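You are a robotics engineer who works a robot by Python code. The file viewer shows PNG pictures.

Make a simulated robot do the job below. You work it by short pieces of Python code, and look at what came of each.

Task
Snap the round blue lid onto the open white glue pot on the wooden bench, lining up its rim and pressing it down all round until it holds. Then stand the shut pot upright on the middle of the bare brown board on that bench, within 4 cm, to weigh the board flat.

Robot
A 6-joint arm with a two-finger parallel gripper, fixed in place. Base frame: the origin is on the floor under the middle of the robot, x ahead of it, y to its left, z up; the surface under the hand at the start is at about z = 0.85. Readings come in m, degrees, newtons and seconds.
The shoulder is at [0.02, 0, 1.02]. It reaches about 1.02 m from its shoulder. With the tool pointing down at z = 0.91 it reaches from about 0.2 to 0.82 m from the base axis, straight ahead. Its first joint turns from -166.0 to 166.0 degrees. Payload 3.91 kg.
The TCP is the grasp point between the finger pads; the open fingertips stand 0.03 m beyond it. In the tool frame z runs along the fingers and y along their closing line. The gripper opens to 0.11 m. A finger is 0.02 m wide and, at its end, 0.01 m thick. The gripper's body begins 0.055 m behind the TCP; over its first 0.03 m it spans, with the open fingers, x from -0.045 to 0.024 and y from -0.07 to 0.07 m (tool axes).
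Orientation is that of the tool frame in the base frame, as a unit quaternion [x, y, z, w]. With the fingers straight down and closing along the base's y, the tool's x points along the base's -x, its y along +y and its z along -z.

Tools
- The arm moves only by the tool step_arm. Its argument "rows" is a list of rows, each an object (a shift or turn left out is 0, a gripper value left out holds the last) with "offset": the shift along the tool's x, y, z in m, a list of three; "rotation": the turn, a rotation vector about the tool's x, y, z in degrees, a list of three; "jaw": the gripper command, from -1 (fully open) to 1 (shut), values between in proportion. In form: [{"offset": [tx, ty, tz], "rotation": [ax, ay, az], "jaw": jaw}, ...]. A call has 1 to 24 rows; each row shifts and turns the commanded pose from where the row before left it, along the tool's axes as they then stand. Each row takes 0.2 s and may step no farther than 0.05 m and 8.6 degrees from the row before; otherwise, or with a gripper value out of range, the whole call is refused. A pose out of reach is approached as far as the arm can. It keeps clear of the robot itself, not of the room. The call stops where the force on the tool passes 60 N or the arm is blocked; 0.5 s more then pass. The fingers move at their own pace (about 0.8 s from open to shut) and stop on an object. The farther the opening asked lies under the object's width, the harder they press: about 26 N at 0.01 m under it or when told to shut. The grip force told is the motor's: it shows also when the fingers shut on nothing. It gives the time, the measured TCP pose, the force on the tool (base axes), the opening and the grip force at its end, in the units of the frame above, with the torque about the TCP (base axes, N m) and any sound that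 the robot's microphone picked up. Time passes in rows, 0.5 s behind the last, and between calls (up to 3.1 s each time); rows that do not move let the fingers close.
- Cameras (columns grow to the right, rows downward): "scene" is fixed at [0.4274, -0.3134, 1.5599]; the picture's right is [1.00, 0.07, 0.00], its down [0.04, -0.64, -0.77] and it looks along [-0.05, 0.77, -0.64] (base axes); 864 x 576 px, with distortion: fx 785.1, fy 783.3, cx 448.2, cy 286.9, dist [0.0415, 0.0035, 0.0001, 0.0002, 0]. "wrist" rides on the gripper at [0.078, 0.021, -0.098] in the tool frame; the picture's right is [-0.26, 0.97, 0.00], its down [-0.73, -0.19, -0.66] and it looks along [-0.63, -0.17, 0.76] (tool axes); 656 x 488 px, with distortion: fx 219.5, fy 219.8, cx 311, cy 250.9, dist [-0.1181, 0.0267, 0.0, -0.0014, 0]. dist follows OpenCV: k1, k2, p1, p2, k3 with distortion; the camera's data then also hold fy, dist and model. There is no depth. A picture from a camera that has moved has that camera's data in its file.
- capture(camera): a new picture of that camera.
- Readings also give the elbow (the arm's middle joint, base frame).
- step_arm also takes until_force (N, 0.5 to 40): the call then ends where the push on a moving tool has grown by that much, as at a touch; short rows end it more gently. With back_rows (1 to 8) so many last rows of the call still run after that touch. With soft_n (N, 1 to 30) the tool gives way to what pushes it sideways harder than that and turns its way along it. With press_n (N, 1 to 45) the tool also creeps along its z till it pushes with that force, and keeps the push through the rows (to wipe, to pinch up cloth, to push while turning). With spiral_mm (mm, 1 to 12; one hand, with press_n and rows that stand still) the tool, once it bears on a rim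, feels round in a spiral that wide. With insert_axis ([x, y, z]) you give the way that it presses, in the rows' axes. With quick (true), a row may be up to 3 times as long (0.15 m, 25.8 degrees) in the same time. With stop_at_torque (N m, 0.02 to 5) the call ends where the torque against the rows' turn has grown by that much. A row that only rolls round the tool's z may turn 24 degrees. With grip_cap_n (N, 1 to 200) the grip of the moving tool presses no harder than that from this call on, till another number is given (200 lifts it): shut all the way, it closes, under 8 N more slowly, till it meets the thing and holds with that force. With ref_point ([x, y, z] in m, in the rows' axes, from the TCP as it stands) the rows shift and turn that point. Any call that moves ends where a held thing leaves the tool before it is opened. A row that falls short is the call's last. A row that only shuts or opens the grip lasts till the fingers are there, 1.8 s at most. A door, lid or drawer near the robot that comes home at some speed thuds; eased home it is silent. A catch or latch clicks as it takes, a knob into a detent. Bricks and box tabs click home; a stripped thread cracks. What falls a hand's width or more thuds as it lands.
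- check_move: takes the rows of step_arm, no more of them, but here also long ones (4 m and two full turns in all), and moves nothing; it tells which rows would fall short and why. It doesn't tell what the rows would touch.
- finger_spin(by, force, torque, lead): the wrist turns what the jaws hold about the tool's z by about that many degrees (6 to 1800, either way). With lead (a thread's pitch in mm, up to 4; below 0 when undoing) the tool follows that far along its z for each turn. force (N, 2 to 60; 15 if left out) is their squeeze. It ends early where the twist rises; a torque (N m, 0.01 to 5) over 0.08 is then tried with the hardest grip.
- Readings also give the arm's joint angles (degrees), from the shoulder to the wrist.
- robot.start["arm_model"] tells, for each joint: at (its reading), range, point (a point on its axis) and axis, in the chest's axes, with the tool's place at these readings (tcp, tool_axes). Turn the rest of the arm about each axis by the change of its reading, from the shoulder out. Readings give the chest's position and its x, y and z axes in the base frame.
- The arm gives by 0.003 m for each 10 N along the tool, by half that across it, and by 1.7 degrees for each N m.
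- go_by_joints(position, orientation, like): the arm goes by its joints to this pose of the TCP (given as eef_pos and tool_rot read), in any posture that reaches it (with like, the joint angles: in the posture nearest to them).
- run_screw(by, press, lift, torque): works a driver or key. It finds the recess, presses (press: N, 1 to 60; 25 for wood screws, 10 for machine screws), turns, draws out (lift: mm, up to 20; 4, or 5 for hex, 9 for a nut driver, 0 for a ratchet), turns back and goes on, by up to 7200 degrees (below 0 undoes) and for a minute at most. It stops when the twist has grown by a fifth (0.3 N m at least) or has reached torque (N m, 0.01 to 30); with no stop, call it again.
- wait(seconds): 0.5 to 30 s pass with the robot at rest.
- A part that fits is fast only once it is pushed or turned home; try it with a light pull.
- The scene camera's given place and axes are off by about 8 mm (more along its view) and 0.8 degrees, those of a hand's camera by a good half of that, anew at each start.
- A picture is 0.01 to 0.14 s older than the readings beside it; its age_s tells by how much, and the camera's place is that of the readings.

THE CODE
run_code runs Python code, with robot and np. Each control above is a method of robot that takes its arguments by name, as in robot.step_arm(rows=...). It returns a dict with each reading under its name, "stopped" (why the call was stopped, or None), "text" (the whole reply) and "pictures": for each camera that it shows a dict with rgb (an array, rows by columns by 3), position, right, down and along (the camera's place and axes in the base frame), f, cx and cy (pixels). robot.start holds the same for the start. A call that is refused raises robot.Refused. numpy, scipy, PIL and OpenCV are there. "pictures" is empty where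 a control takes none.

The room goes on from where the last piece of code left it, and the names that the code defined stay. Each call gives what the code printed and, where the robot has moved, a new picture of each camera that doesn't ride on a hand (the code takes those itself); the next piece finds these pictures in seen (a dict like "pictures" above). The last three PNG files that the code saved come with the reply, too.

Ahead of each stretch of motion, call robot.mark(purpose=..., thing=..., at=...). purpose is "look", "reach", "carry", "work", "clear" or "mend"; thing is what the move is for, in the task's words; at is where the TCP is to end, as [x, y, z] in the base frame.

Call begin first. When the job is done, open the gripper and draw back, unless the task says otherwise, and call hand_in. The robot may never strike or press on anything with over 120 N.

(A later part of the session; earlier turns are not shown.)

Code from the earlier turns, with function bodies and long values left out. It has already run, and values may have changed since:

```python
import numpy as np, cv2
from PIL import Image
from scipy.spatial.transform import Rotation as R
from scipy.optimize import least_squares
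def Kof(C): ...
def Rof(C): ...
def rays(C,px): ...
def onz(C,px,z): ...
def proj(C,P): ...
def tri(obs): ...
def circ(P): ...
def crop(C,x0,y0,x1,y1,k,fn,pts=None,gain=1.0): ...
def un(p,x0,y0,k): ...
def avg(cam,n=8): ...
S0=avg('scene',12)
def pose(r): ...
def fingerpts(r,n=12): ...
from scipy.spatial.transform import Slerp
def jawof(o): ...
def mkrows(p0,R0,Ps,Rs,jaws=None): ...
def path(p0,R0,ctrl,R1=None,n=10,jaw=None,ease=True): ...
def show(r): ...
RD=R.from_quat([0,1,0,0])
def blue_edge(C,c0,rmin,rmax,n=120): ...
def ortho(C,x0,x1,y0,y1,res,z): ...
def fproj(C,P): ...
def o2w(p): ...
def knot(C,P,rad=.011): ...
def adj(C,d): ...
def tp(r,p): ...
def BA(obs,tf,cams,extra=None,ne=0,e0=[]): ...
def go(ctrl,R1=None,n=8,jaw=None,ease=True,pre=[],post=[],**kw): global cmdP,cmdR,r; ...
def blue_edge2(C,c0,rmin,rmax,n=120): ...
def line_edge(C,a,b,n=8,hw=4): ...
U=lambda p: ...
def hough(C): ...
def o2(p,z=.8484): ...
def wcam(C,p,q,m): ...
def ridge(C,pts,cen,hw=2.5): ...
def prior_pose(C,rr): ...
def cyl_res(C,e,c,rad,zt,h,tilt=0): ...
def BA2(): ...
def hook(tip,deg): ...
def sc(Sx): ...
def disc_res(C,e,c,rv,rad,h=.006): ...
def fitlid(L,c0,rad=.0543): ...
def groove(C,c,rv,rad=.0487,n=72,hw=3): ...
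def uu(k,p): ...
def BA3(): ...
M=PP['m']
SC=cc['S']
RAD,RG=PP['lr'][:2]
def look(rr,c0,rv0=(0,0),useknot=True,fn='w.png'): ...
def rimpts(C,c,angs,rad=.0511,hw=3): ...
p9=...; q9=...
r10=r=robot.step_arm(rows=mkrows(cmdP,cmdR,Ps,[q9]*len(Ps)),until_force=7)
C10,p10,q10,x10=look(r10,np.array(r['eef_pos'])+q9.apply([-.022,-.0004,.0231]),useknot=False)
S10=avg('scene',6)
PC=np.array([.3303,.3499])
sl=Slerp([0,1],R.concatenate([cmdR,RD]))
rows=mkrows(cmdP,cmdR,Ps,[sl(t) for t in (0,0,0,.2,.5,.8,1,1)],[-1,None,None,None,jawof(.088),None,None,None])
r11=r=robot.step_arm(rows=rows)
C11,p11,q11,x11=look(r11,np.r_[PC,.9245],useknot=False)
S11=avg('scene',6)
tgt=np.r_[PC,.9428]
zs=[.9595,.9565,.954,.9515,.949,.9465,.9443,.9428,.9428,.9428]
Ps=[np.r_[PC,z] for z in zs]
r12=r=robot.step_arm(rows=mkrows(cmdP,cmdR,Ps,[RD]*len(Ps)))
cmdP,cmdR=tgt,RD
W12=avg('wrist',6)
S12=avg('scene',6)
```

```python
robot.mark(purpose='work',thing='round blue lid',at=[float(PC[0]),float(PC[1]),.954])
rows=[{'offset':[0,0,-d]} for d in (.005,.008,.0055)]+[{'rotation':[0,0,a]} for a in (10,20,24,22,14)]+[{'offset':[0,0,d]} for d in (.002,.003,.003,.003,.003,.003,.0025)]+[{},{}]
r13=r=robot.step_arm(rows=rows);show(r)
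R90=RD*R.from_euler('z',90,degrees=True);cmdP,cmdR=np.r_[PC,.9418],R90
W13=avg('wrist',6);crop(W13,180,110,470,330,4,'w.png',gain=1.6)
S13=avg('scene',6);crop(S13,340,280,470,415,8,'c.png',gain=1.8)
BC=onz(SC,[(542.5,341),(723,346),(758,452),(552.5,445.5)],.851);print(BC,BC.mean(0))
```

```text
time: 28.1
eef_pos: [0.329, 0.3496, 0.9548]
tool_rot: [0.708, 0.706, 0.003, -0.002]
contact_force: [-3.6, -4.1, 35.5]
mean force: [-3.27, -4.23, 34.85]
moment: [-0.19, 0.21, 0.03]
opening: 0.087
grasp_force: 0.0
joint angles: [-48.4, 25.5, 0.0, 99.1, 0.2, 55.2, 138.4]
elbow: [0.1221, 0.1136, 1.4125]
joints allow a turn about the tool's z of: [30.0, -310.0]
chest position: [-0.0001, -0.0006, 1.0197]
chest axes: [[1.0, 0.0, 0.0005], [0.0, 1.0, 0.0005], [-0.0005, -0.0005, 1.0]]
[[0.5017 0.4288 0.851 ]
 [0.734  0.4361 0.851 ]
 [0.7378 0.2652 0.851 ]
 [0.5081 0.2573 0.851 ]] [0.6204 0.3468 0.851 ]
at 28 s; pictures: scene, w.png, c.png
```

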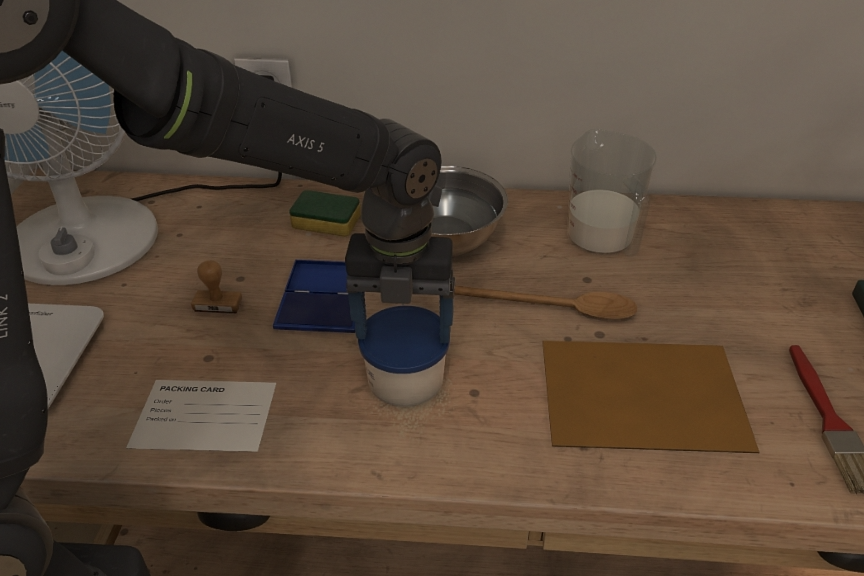

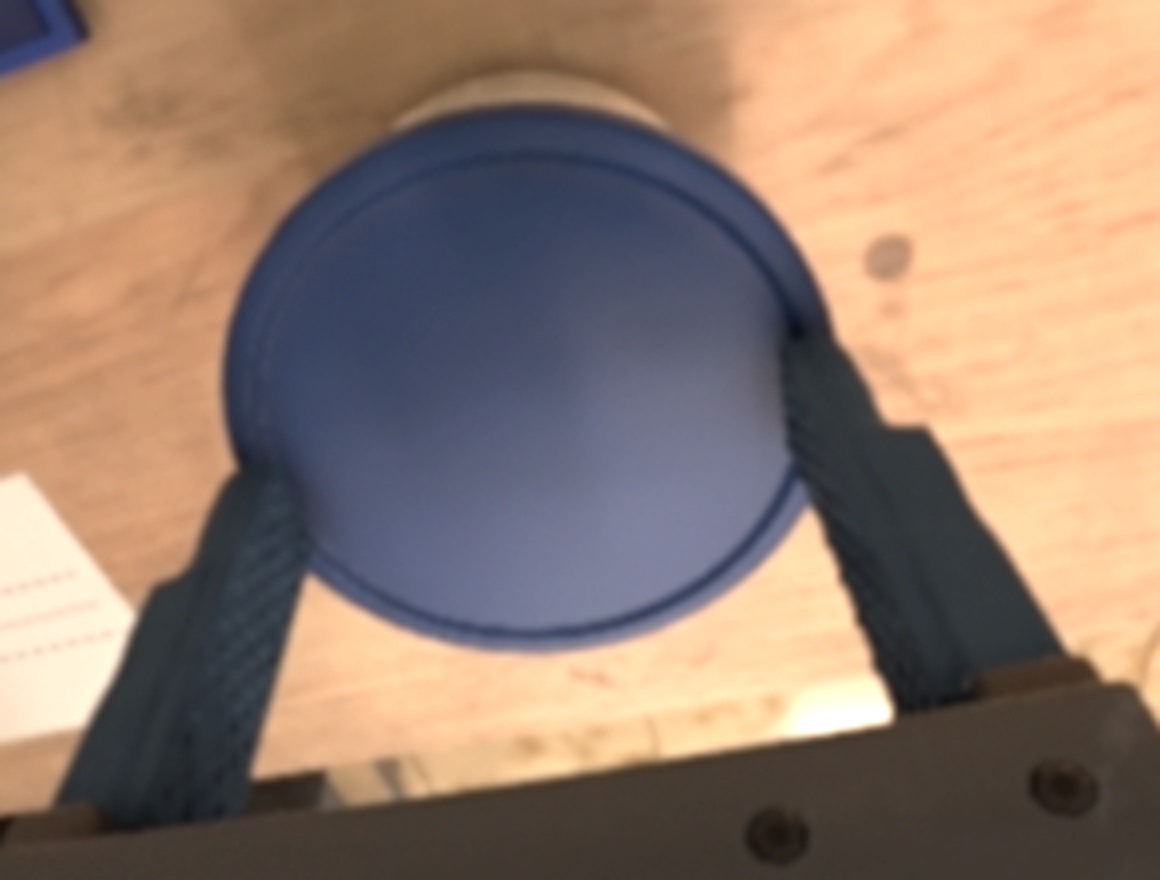

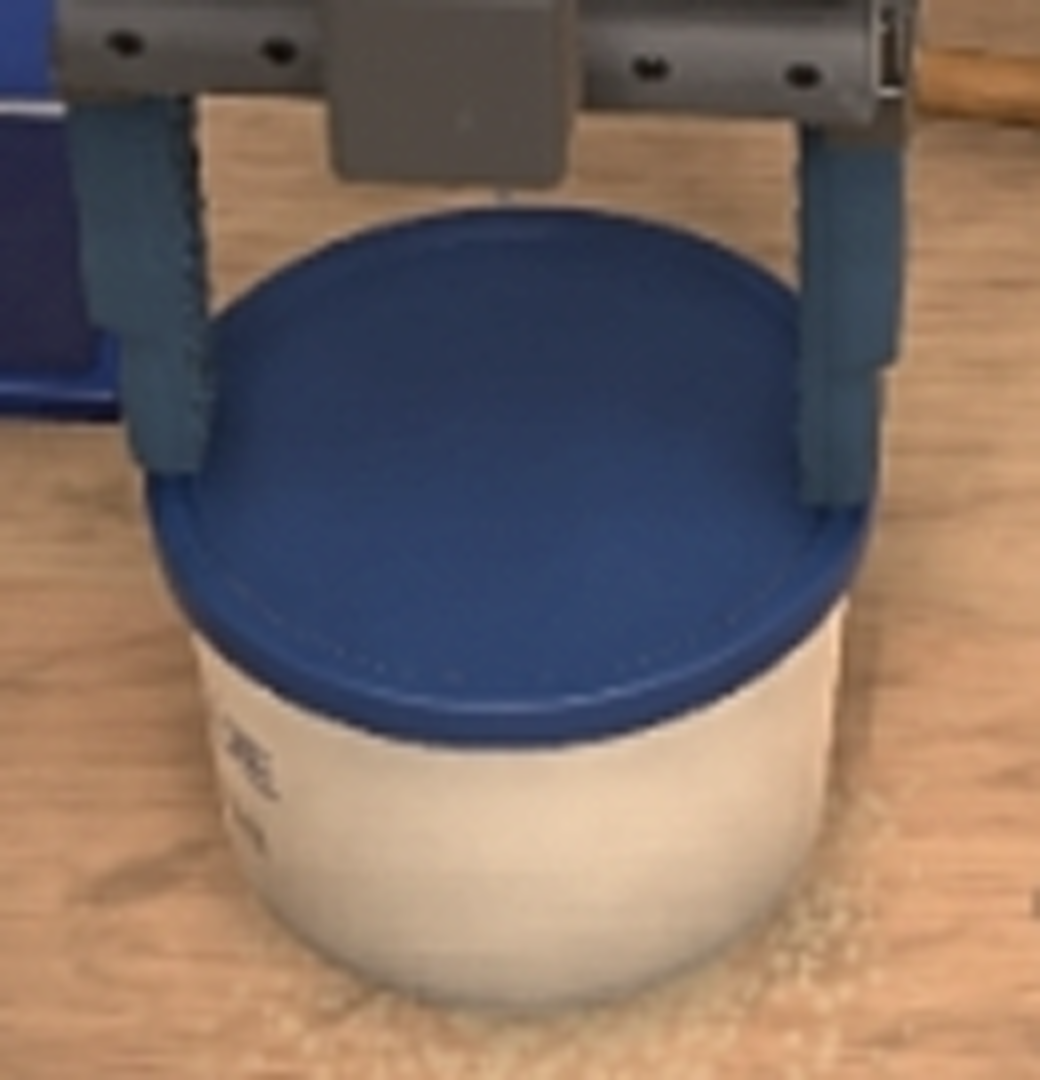

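```python
tgt=np.r_[PC+[0,.0235],.959]
robot.mark(purpose='reach',thing='shut glue pot',at=[float(PC[0]),float(PC[1]+.019),.935])
Ps=[np.r_[PC,.947],np.r_[PC,.955],np.r_[PC+[0,.0005],.9605],np.r_[PC+[0,.006],.9625],np.r_[PC+[0,.015],.962],np.r_[PC+[0,.0215],.9605],tgt]
r14=r=robot.step_arm(rows=mkrows(cmdP,cmdR,Ps,[R90]*7,[None,None,-1,None,None,None,None]),grip_cap_n=200);show(r);cmdP=tgt
def look2(rr,c0,rv0=(0,0),fn='w.png'):
    Wn=avg('wrist',8);p,q=prior_pose(Wn,rr);C=wcam(Wn,p,q,M)
    cen=fproj(C,np.array(c0))[0];e=blue_edge2(Wn,cen-[0,8],45,115);e=e[e[:,1]>e[:,1].mean()-25]
    x=np.r_[c0,rv0];d=disc_res(C,e,x[:3],x[3:],RAD,0);e=e[np.abs(d)<.004]
    for it in range(3):
        gg=groove(C,x[:3],x[3:],RG) if it else None
        f=lambda x:np.concatenate([disc_res(C,e,x[:3],x[3:],RAD,0)/.0003]+([disc_res(C,gg,x[:3],x[3:],RG,0)/.0002,(x[3:]-rv0)/.03] if it else [(x[3:]-rv0)/.005]))
        s=least_squares(f,x,x_scale=.001,loss='cauchy' if it else 'soft_l1');x=s.x
    Rl=R.from_rotvec([x[3],x[4],0])
    print('tool',p,(q*R90.inv()).as_rotvec(degrees=True));print('lid',x[:3],np.degrees(x[3:]),'res',np.median(np.abs(s.fun)))
    print('lid in tool',q.inv().apply(x[:3]-p),'normal',q.inv().apply(Rl.apply([0,0,1])))
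    crop(Wn,180,110,470,330,4,fn,np.vstack([e,gg]),gain=1.5)
    return C,p,q,x
C14,p14,q14,x14=look2(r14,np.r_[PC,.9235])
S14=avg('scene',6);crop(S14,340,270,470,415,7,'c.png',gain=1.8)
```

```text
time: 30.1
eef_pos: [0.3296, 0.3714, 0.9579]
tool_rot: [0.708, 0.706, 0.002, -0.002]
contact_force: [0.0, -1.8, 0.3]
moment: [0.0, -0.03, 0.03]
opening: 0.1098
grasp_force: 0.0
joint angles: [-50.2, 27.1, 0.0, 96.0, 0.1, 56.7, 140.3]
elbow: [0.1267, 0.1267, 1.4059]
joints allow a turn about the tool's z of: [30.0, -310.0]
chest position: [0.0003, -0.0001, 1.0197]
chest axes: [[1.0, 0.0, 0.0], [0.0, 1.0, 0.0], [0.0, 0.0, 1.0]]
tool [0.3293 0.3724 0.9586] [ 0.3098 -0.0268 -0.108 ]
lid [0.3299 0.3503 0.9228] [ 0.0956 -0.1612] res 0.19782009421674687
lid in tool [-0.0223  0.0007  0.0357] normal [ 0.0037 -0.0023 -1.    ]
at 30 s; pictures: scene, w.png, c.png
```

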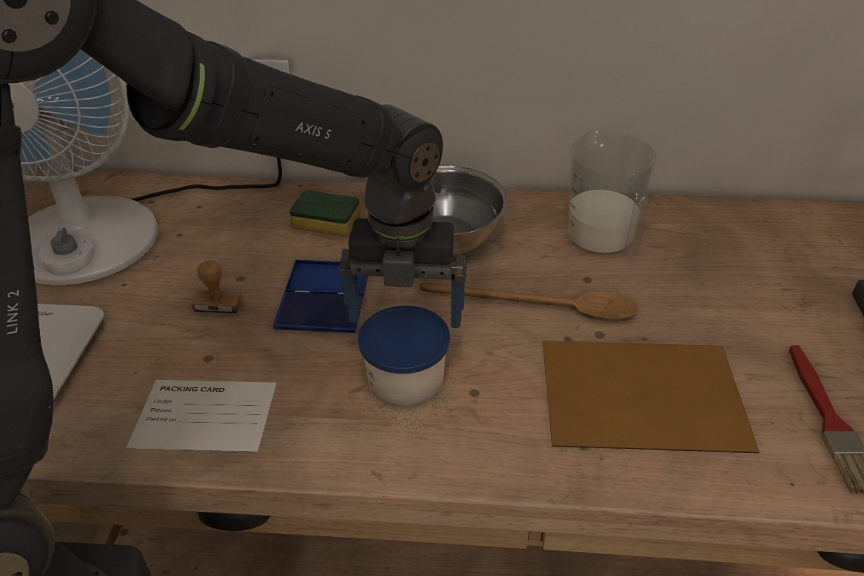

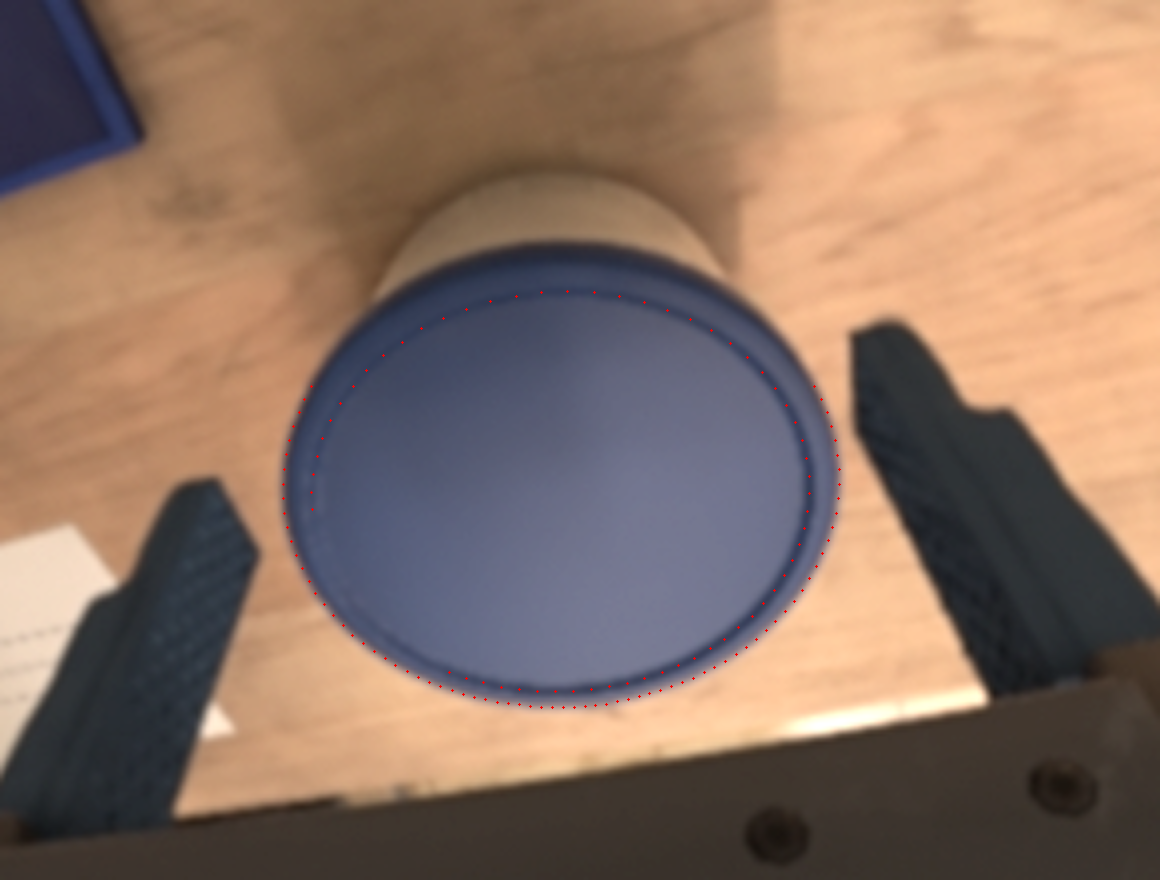

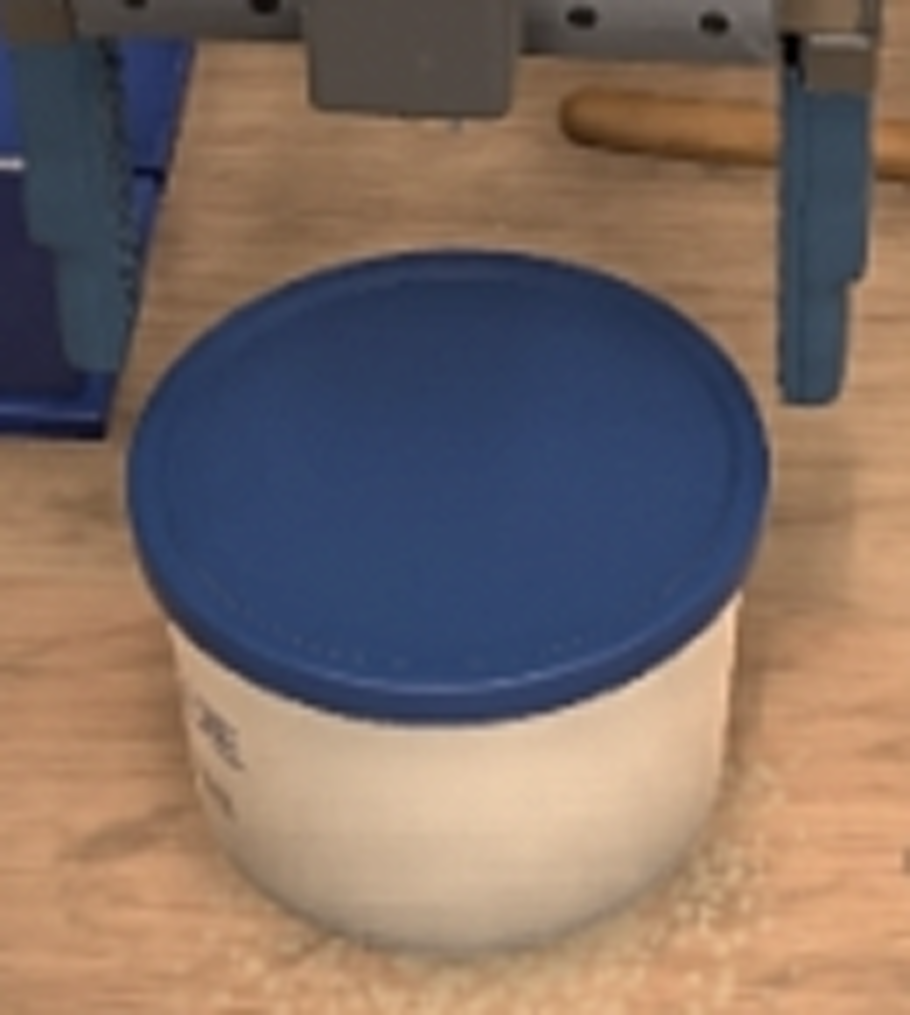

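```python
robot.mark(purpose='reach',thing='shut glue pot',at=[.3303,.3675,.931])
offs_=[(0,.0006,.0012),(0,.0004,.0025),(0,0,.0035),(0,0,.004),(-.0005,0,.0045),(-.0012,0,.0045),(-.0015,0,.004),(-.0012,0,.0025),(-.0006,0,.001)]
r15=r=robot.step_arm(rows=[{'offset':list(o)} for o in offs_],until_force=5);show(r)
if not r['stopped']:
    r15=r=robot.step_arm(rows=[{'jaw':1}]);show(r)
C15,p15,q15,x15=look2(r15,x14[:3])
S15=avg('scene',6);crop(S15,340,270,470,415,7,'c.png',gain=1.8)
```

```text
time: 32.3
eef_pos: [0.33, 0.3675, 0.9325]
tool_rot: [0.708, 0.706, 0.002, -0.002]
contact_force: [0.0, 1.0, 0.8]
moment: [-0.02, -0.02, 0.02]
opening: 0.1098
grasp_force: 0.1
joint angles: [-49.7, 29.2, 0.0, 97.7, 0.1, 52.9, 139.8]
elbow: [0.1337, 0.1335, 1.3998]
joints allow a turn about the tool's z of: [30.0, -310.0]
chest position: [0.0003, -0.0001, 1.0197]
chest axes: [[1.0, 0.0, 0.0], [0.0, 1.0, 0.0], [0.0, 0.0, 1.0]]
time: 33.4
eef_pos: [0.3299, 0.3674, 0.9325]
tool_rot: [0.708, 0.706, 0.002, -0.002]
contact_force: [0.3, -0.5, -0.3]
mean force: [0.07, -0.06, 0.06]
moment: [0.01, -0.01, 0.03]
opening: 0.1064
grasp_force: 26.2
joint angles: [-49.7, 29.2, 0.0, 97.8, 0.2, 52.9, 139.7]
elbow: [0.1337, 0.1335, 1.3998]
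joints allow a turn about the tool's z of: [30.0, -310.0]
chest position: [0.0003, -0.0001, 1.0197]
chest axes: [[1.0, 0.0, 0.0], [0.0, 1.0, 0.0], [0.0, 0.0, 1.0]]
tool [0.33   0.3673 0.9316] [ 0.2565  0.0021 -0.1651]
lid [0.3298 0.3499 0.9235] [ 0.0859 -0.1848] res 0.34441255541171195
lid in tool [-0.0174 -0.0002  0.008 ] normal [ 0.003  -0.0033 -1.    ]
at 33 s; pictures: scene, w.png, c.png
```

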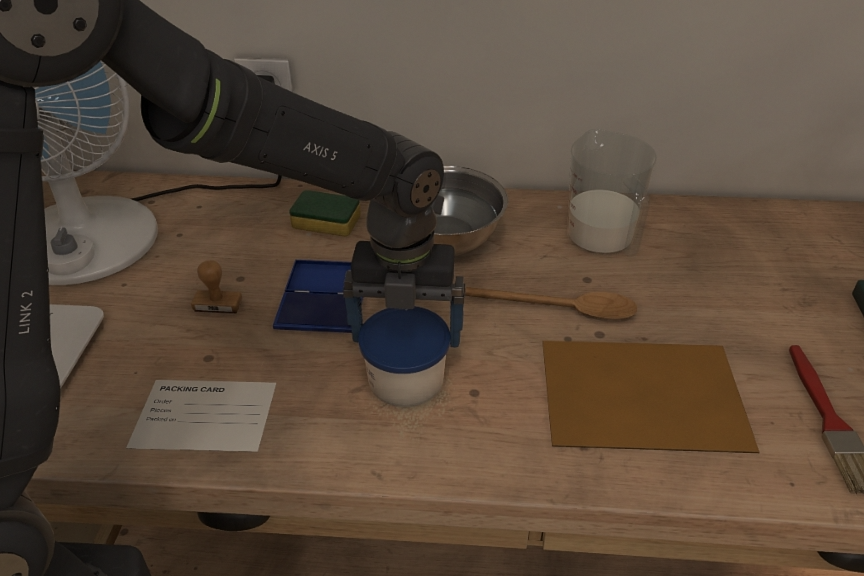

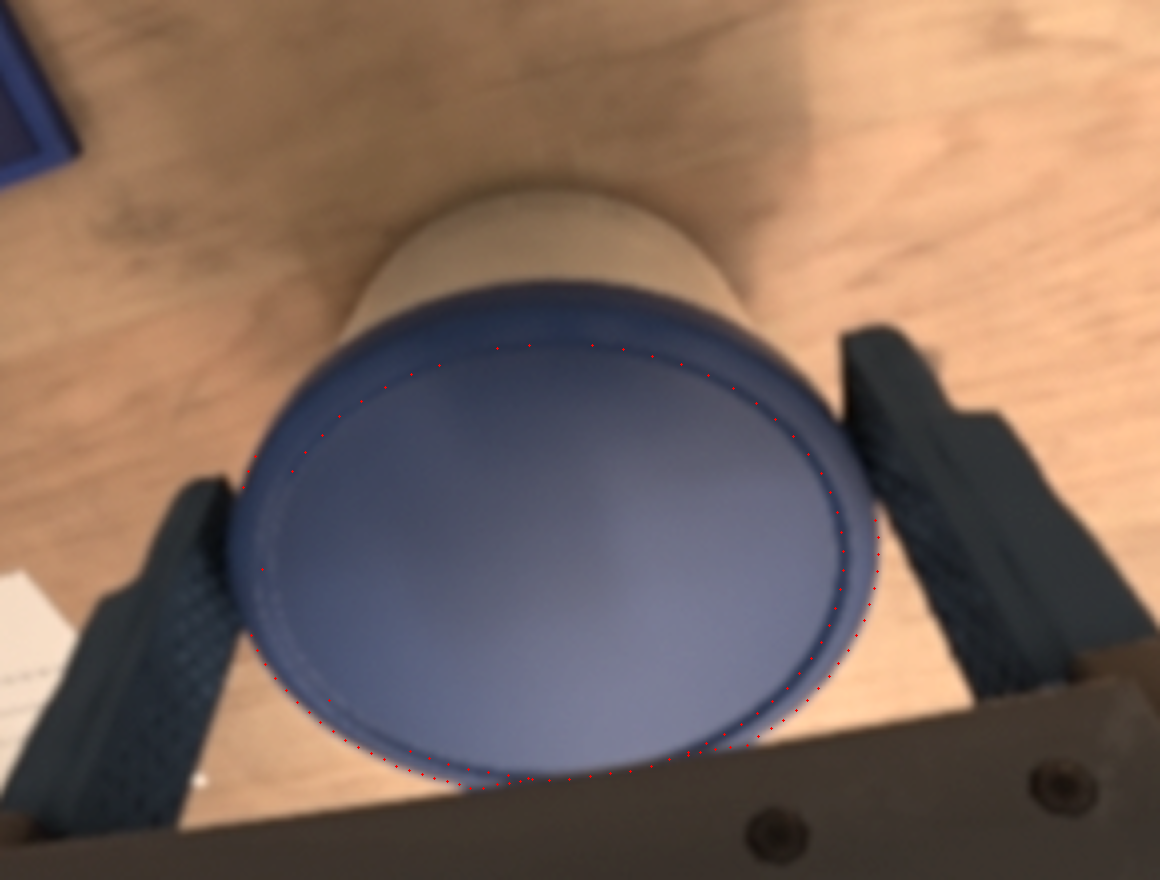

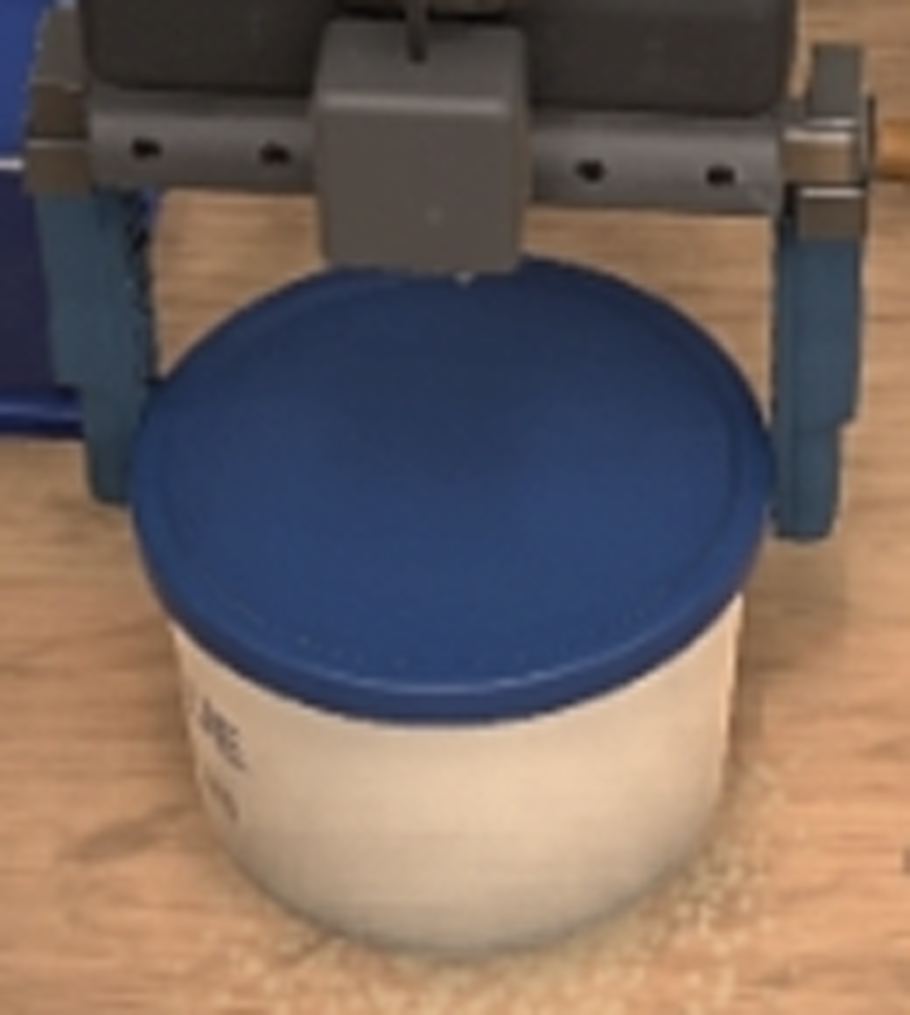

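```python
cmdP,cmdR=p15.copy(),q15
tgt=cmdP+[0,0,.008]
robot.mark(purpose='work',thing='round blue lid',at=[float(v) for v in tgt])
r16=go([tgt],None,5,post=[{},{}])
C16,p16,q16,x16=look2(r16,x15[:3]+[0,0,.007])
S16=avg('scene',6);crop(S16,340,270,470,415,7,'c.png',gain=1.8)
```

```text
time: 34.9
eef_pos: [0.3309, 0.366, 0.9396]
tool_rot: [0.708, 0.706, 0.003, -0.003]
contact_force: [0.3, 0.5, -2.6]
mean force: [0.09, -0.15, -3.09]
moment: [0.07, 0.0, 0.03]
opening: 0.1064
grasp_force: 26.1
joint angles: [-49.7, 28.4, 0.0, 97.4, 0.2, 53.9, 139.7]
elbow: [0.1307, 0.1323, 1.4041]
joints allow a turn about the tool's z of: [30.0, -310.0]
chest position: [0.0003, -0.0001, 1.0197]
chest axes: [[1.0, 0.0, 0.0], [0.0, 1.0, 0.0], [0.0, 0.0, 1.0]]
cmd [0.33   0.3673 0.9396] err [ 0.0009 -0.0013  0.    ] stopped None
tool [0.3311 0.3672 0.9395] [ 0.4378 -0.0247 -0.1274]
lid [0.331  0.3498 0.9314] [ 0.2068 -0.2002] res 0.31164330163614234
lid in tool [-0.0175 -0.0001  0.0081] normal [ 0.004  -0.0031 -1.    ]
at 35 s; pictures: scene, w.png, c.png
```

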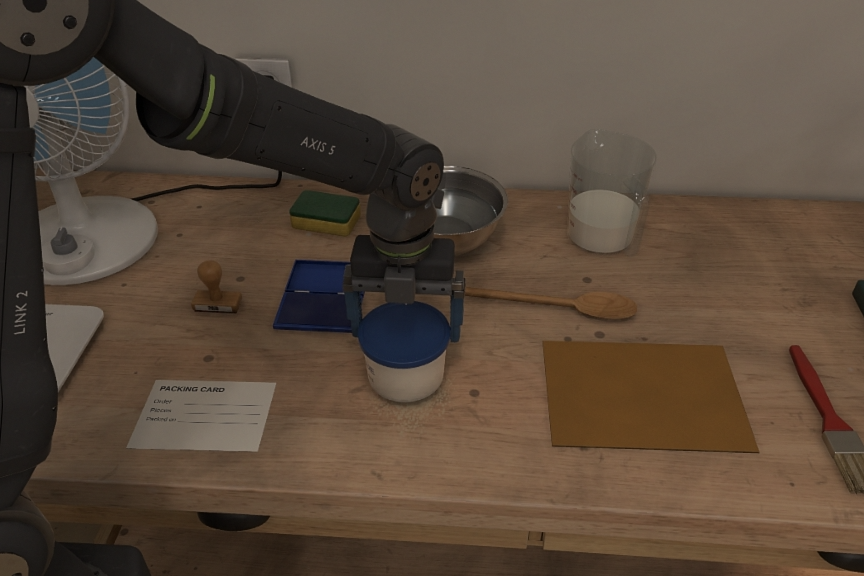

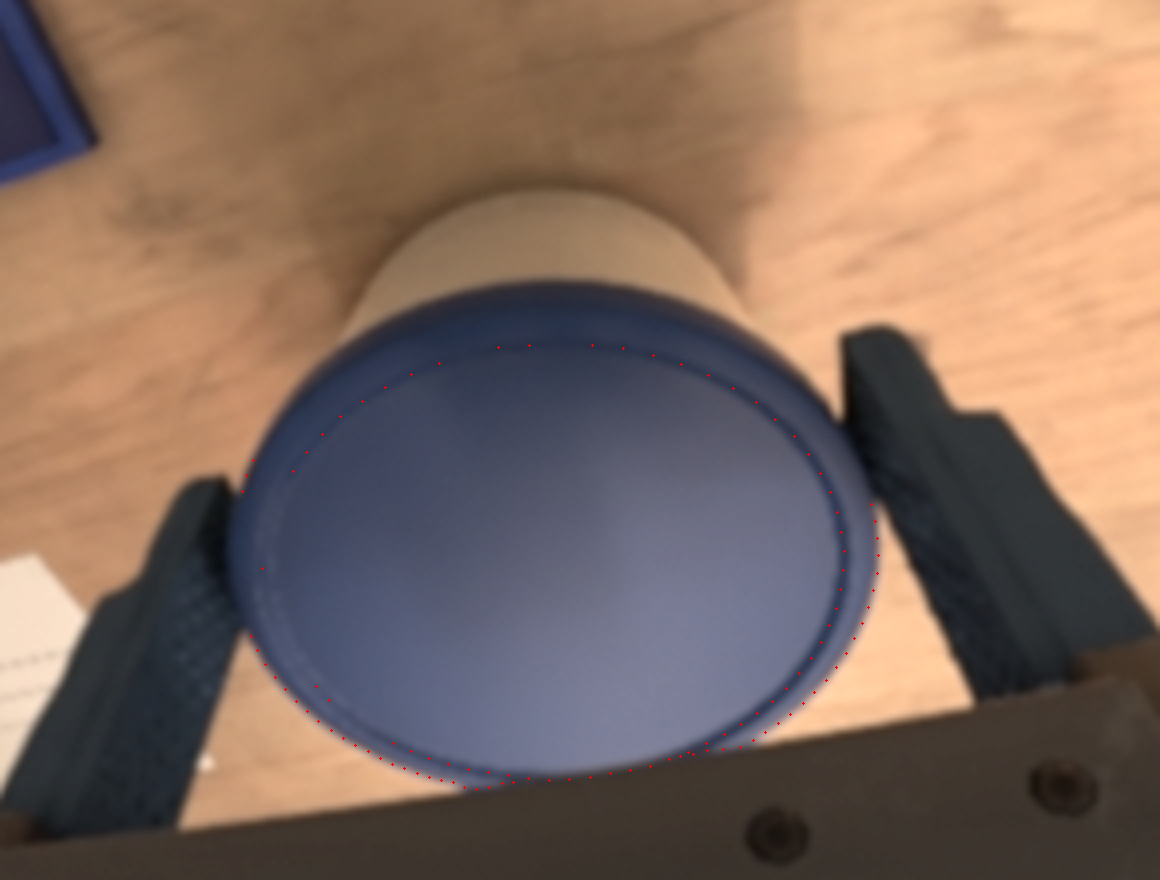

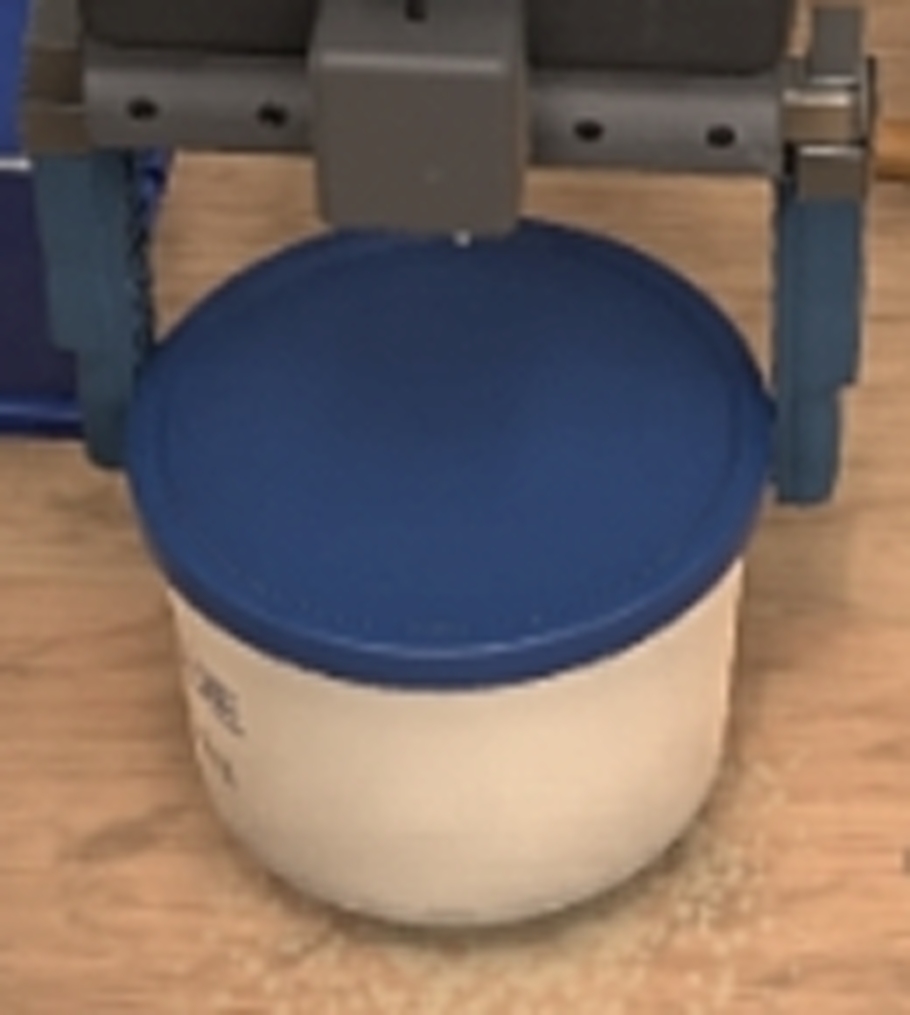

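```python
bc=BC.mean(0);tgt=np.array([bc[0],bc[1]+.0175,.941])
cmdP=np.array([.3303,.367,.9395])
ctrl=[(.335,.367,.968),(tgt[0]-.003,tgt[1],.970),tgt]
print(robot.check_move(rows=path(cmdP,cmdR,ctrl,None,15))['text'])
robot.mark(purpose='carry',thing='shut glue pot',at=[float(tgt[0]),float(tgt[1]),.9335])
r17=go(ctrl,None,15)
if not r17['stopped']:
    r18=r=robot.step_arm(rows=[{'offset':[0,0,d]} for d in (.0015,.002,.0018,.0013,.001,.0008,.0007,.0007,.0006,.0006)],until_force=4);show(r)
    C18,p18,q18,x18=look2(r18,np.r_[bc[:2],.925])
S18=avg('scene',6);crop(S18,530,270,780,465,5,'c.png',gain=1.8)
```

```text
every row is in reach
time: 38.2
eef_pos: [0.6205, 0.3647, 0.9409]
tool_rot: [0.708, 0.706, 0.003, -0.003]
contact_force: [0.1, -0.2, -2.5]
moment: [0.07, -0.01, -0.04]
opening: 0.1064
grasp_force: 26.6
joint angles: [-31.2, 54.9, 0.0, 51.1, 0.3, 73.8, 121.3]
elbow: [0.3016, 0.1709, 1.2859]
joints allow a turn about the tool's z of: [50.0, -290.0]
chest position: [0.0004, 0.0, 1.0197]
chest axes: [[1.0, 0.0, -0.0002], [0.0, 1.0, -0.0001], [0.0002, 0.0001, 1.0]]
cmd [0.6204 0.3643 0.941 ] err [ 0.0001  0.0004 -0.0001] stopped None
time: 40.4
eef_pos: [0.6204, 0.364, 0.9348]
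tool_rot: [0.708, 0.706, 0.002, -0.002]
contact_force: [1.3, -0.3, -2.2]
moment: [0.03, -0.01, -0.02]
opening: 0.1064
grasp_force: 25.7
joint angles: [-31.2, 55.4, 0.0, 51.4, 0.2, 73.1, 121.3]
elbow: [0.3027, 0.1702, 1.2837]
joints allow a turn about the tool's z of: [50.0, -290.0]
chest position: [0.0003, -0.0001, 1.0197]
chest axes: [[1.0, 0.0, 0.0], [0.0, 1.0, 0.0], [0.0, 0.0, 1.0]]
stopped in row 8: the force on the tool changed by as much as was asked; the commanded pose now lies on the row's line, as far along as the tool got
tool [0.6207 0.3653 0.9344] [ 0.2867 -0.0095 -0.1454]
lid [0.6205 0.3479 0.9262] [ 0.101  -0.2222] res 0.4268895625755831
lid in tool [-0.0174 -0.0001  0.008 ] normal [ 0.0032 -0.0037 -1.    ]
at 40 s; pictures: scene, w.png, c.png
```

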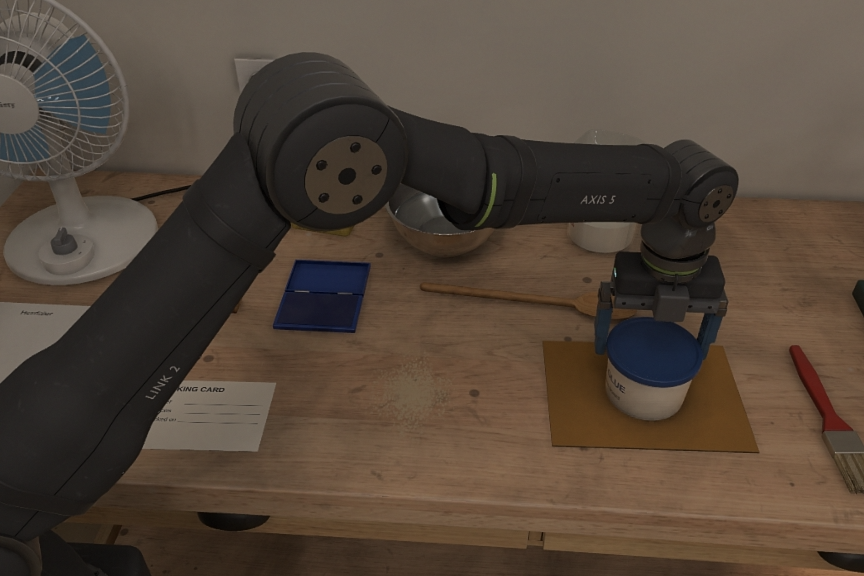

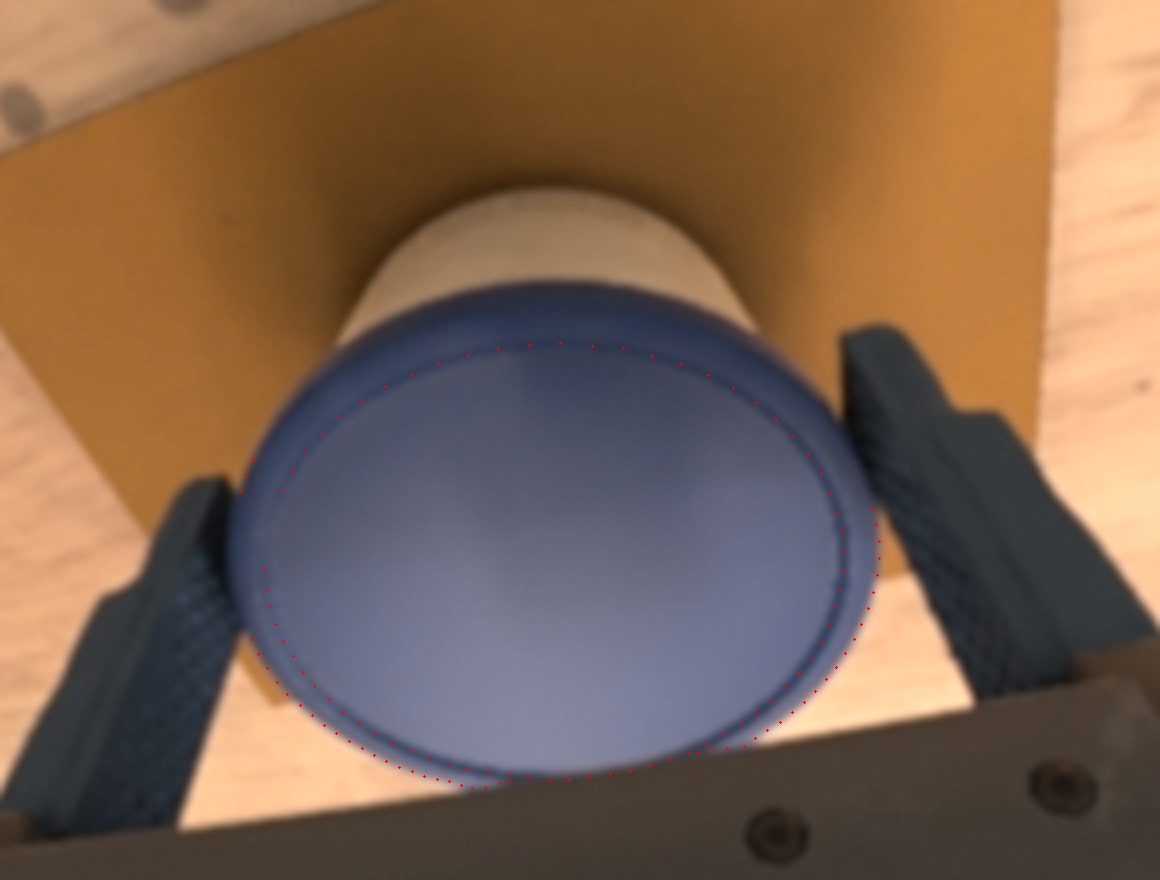

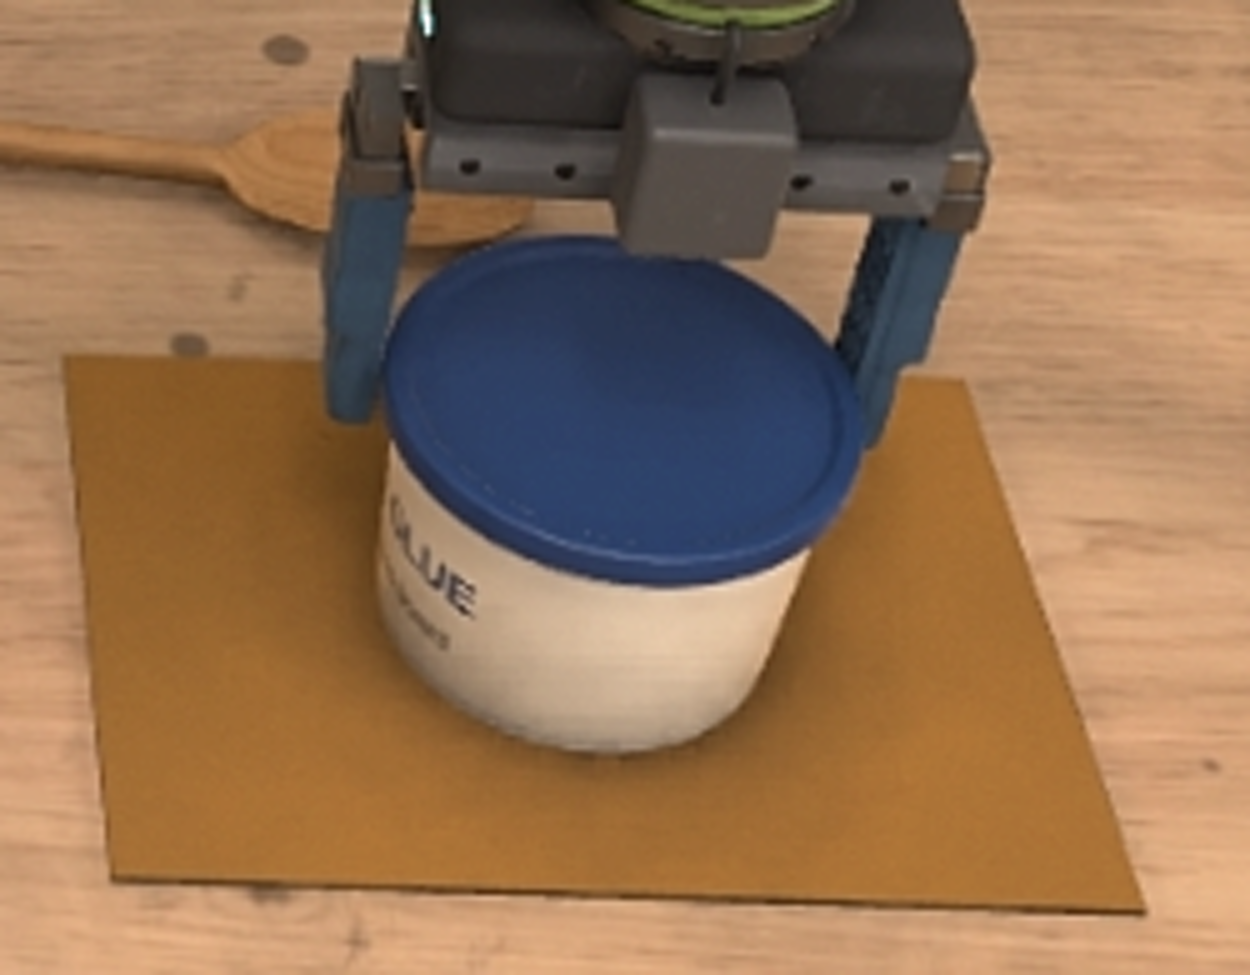

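```python
cmdP,cmdR=p18-[0,0,.0008],q18
tgt=cmdP+[-.02,.035,.14]
robot.mark(purpose='clear',thing='shut glue pot',at=[float(v) for v in tgt])
r19=go([cmdP+[0,.02,.005],cmdP+[0,.03,.04],cmdP+[0,.035,.10],tgt],None,10,pre=[{'offset':[0,0,.0008]},{'jaw':-1}])
S19=avg('scene',8);W19=avg('wrist',6)
crop(S19,530,270,780,465,5,'c.png',gain=1.8);crop(W19,100,0,560,330,3,'w.png',gain=1.2)
p,q=prior_pose(W19,r19);C=wcam(W19,p,q,M)
c0=np.r_[bc[:2],.926]
eA=blue_edge(S19,fproj(SC,c0)[0],20,62);eB=blue_edge2(W19,fproj(C,c0)[0],25,75)
x=fitlid([(SC,eA),(C,eB)],c0)
BC2=onz(SC,un([(63,355),(965,380),(1146,910),(112,878)],530,270,5),.851)
print(BC2,BC2.mean(0),'off centre',np.linalg.norm(x[:2]-BC2.mean(0)[:2]))
d=np.abs(S19['f32']*S0['f32'][400:500,100:330].mean()/S19['f32'][400:500,100:330].mean()-S0['f32']).max(2);Image.fromarray(np.clip(d*5,0,255).astype(np.uint8)).save('d.png')
```

```text
time: 43.2
eef_pos: [0.6001, 0.3995, 1.0737]
tool_rot: [0.708, 0.706, 0.002, -0.002]
contact_force: [0.3, -1.0, 0.1]
moment: [-0.04, 0.0, 0.04]
opening: 0.1101
grasp_force: 0.1
joint angles: [-34.5, 50.5, 0.0, 39.8, 0.2, 89.5, 124.6]
elbow: [0.2718, 0.1715, 1.3088]
joints allow a turn about the tool's z of: [40.0, -290.0]
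chest position: [0.0003, -0.0001, 1.0197]
chest axes: [[1.0, 0.0, 0.0], [0.0, 1.0, 0.0], [0.0, 0.0, 1.0]]
cmd [0.6007 0.4003 1.0736] err [-0.0006 -0.0008  0.0001] stopped None
lid [0.6204 0.3477 0.925 ] tilt [1.1809 0.2229] med 0.18591294870343514
[[0.5013 0.4295 0.851 ]
 [0.7337 0.4368 0.851 ]
 [0.7388 0.2658 0.851 ]
 [0.5075 0.2577 0.851 ]] [0.6203 0.3474 0.851 ] off centre 0.0003079453066883612
at 43 s; pictures: scene, c.png, w.png, d.png
```

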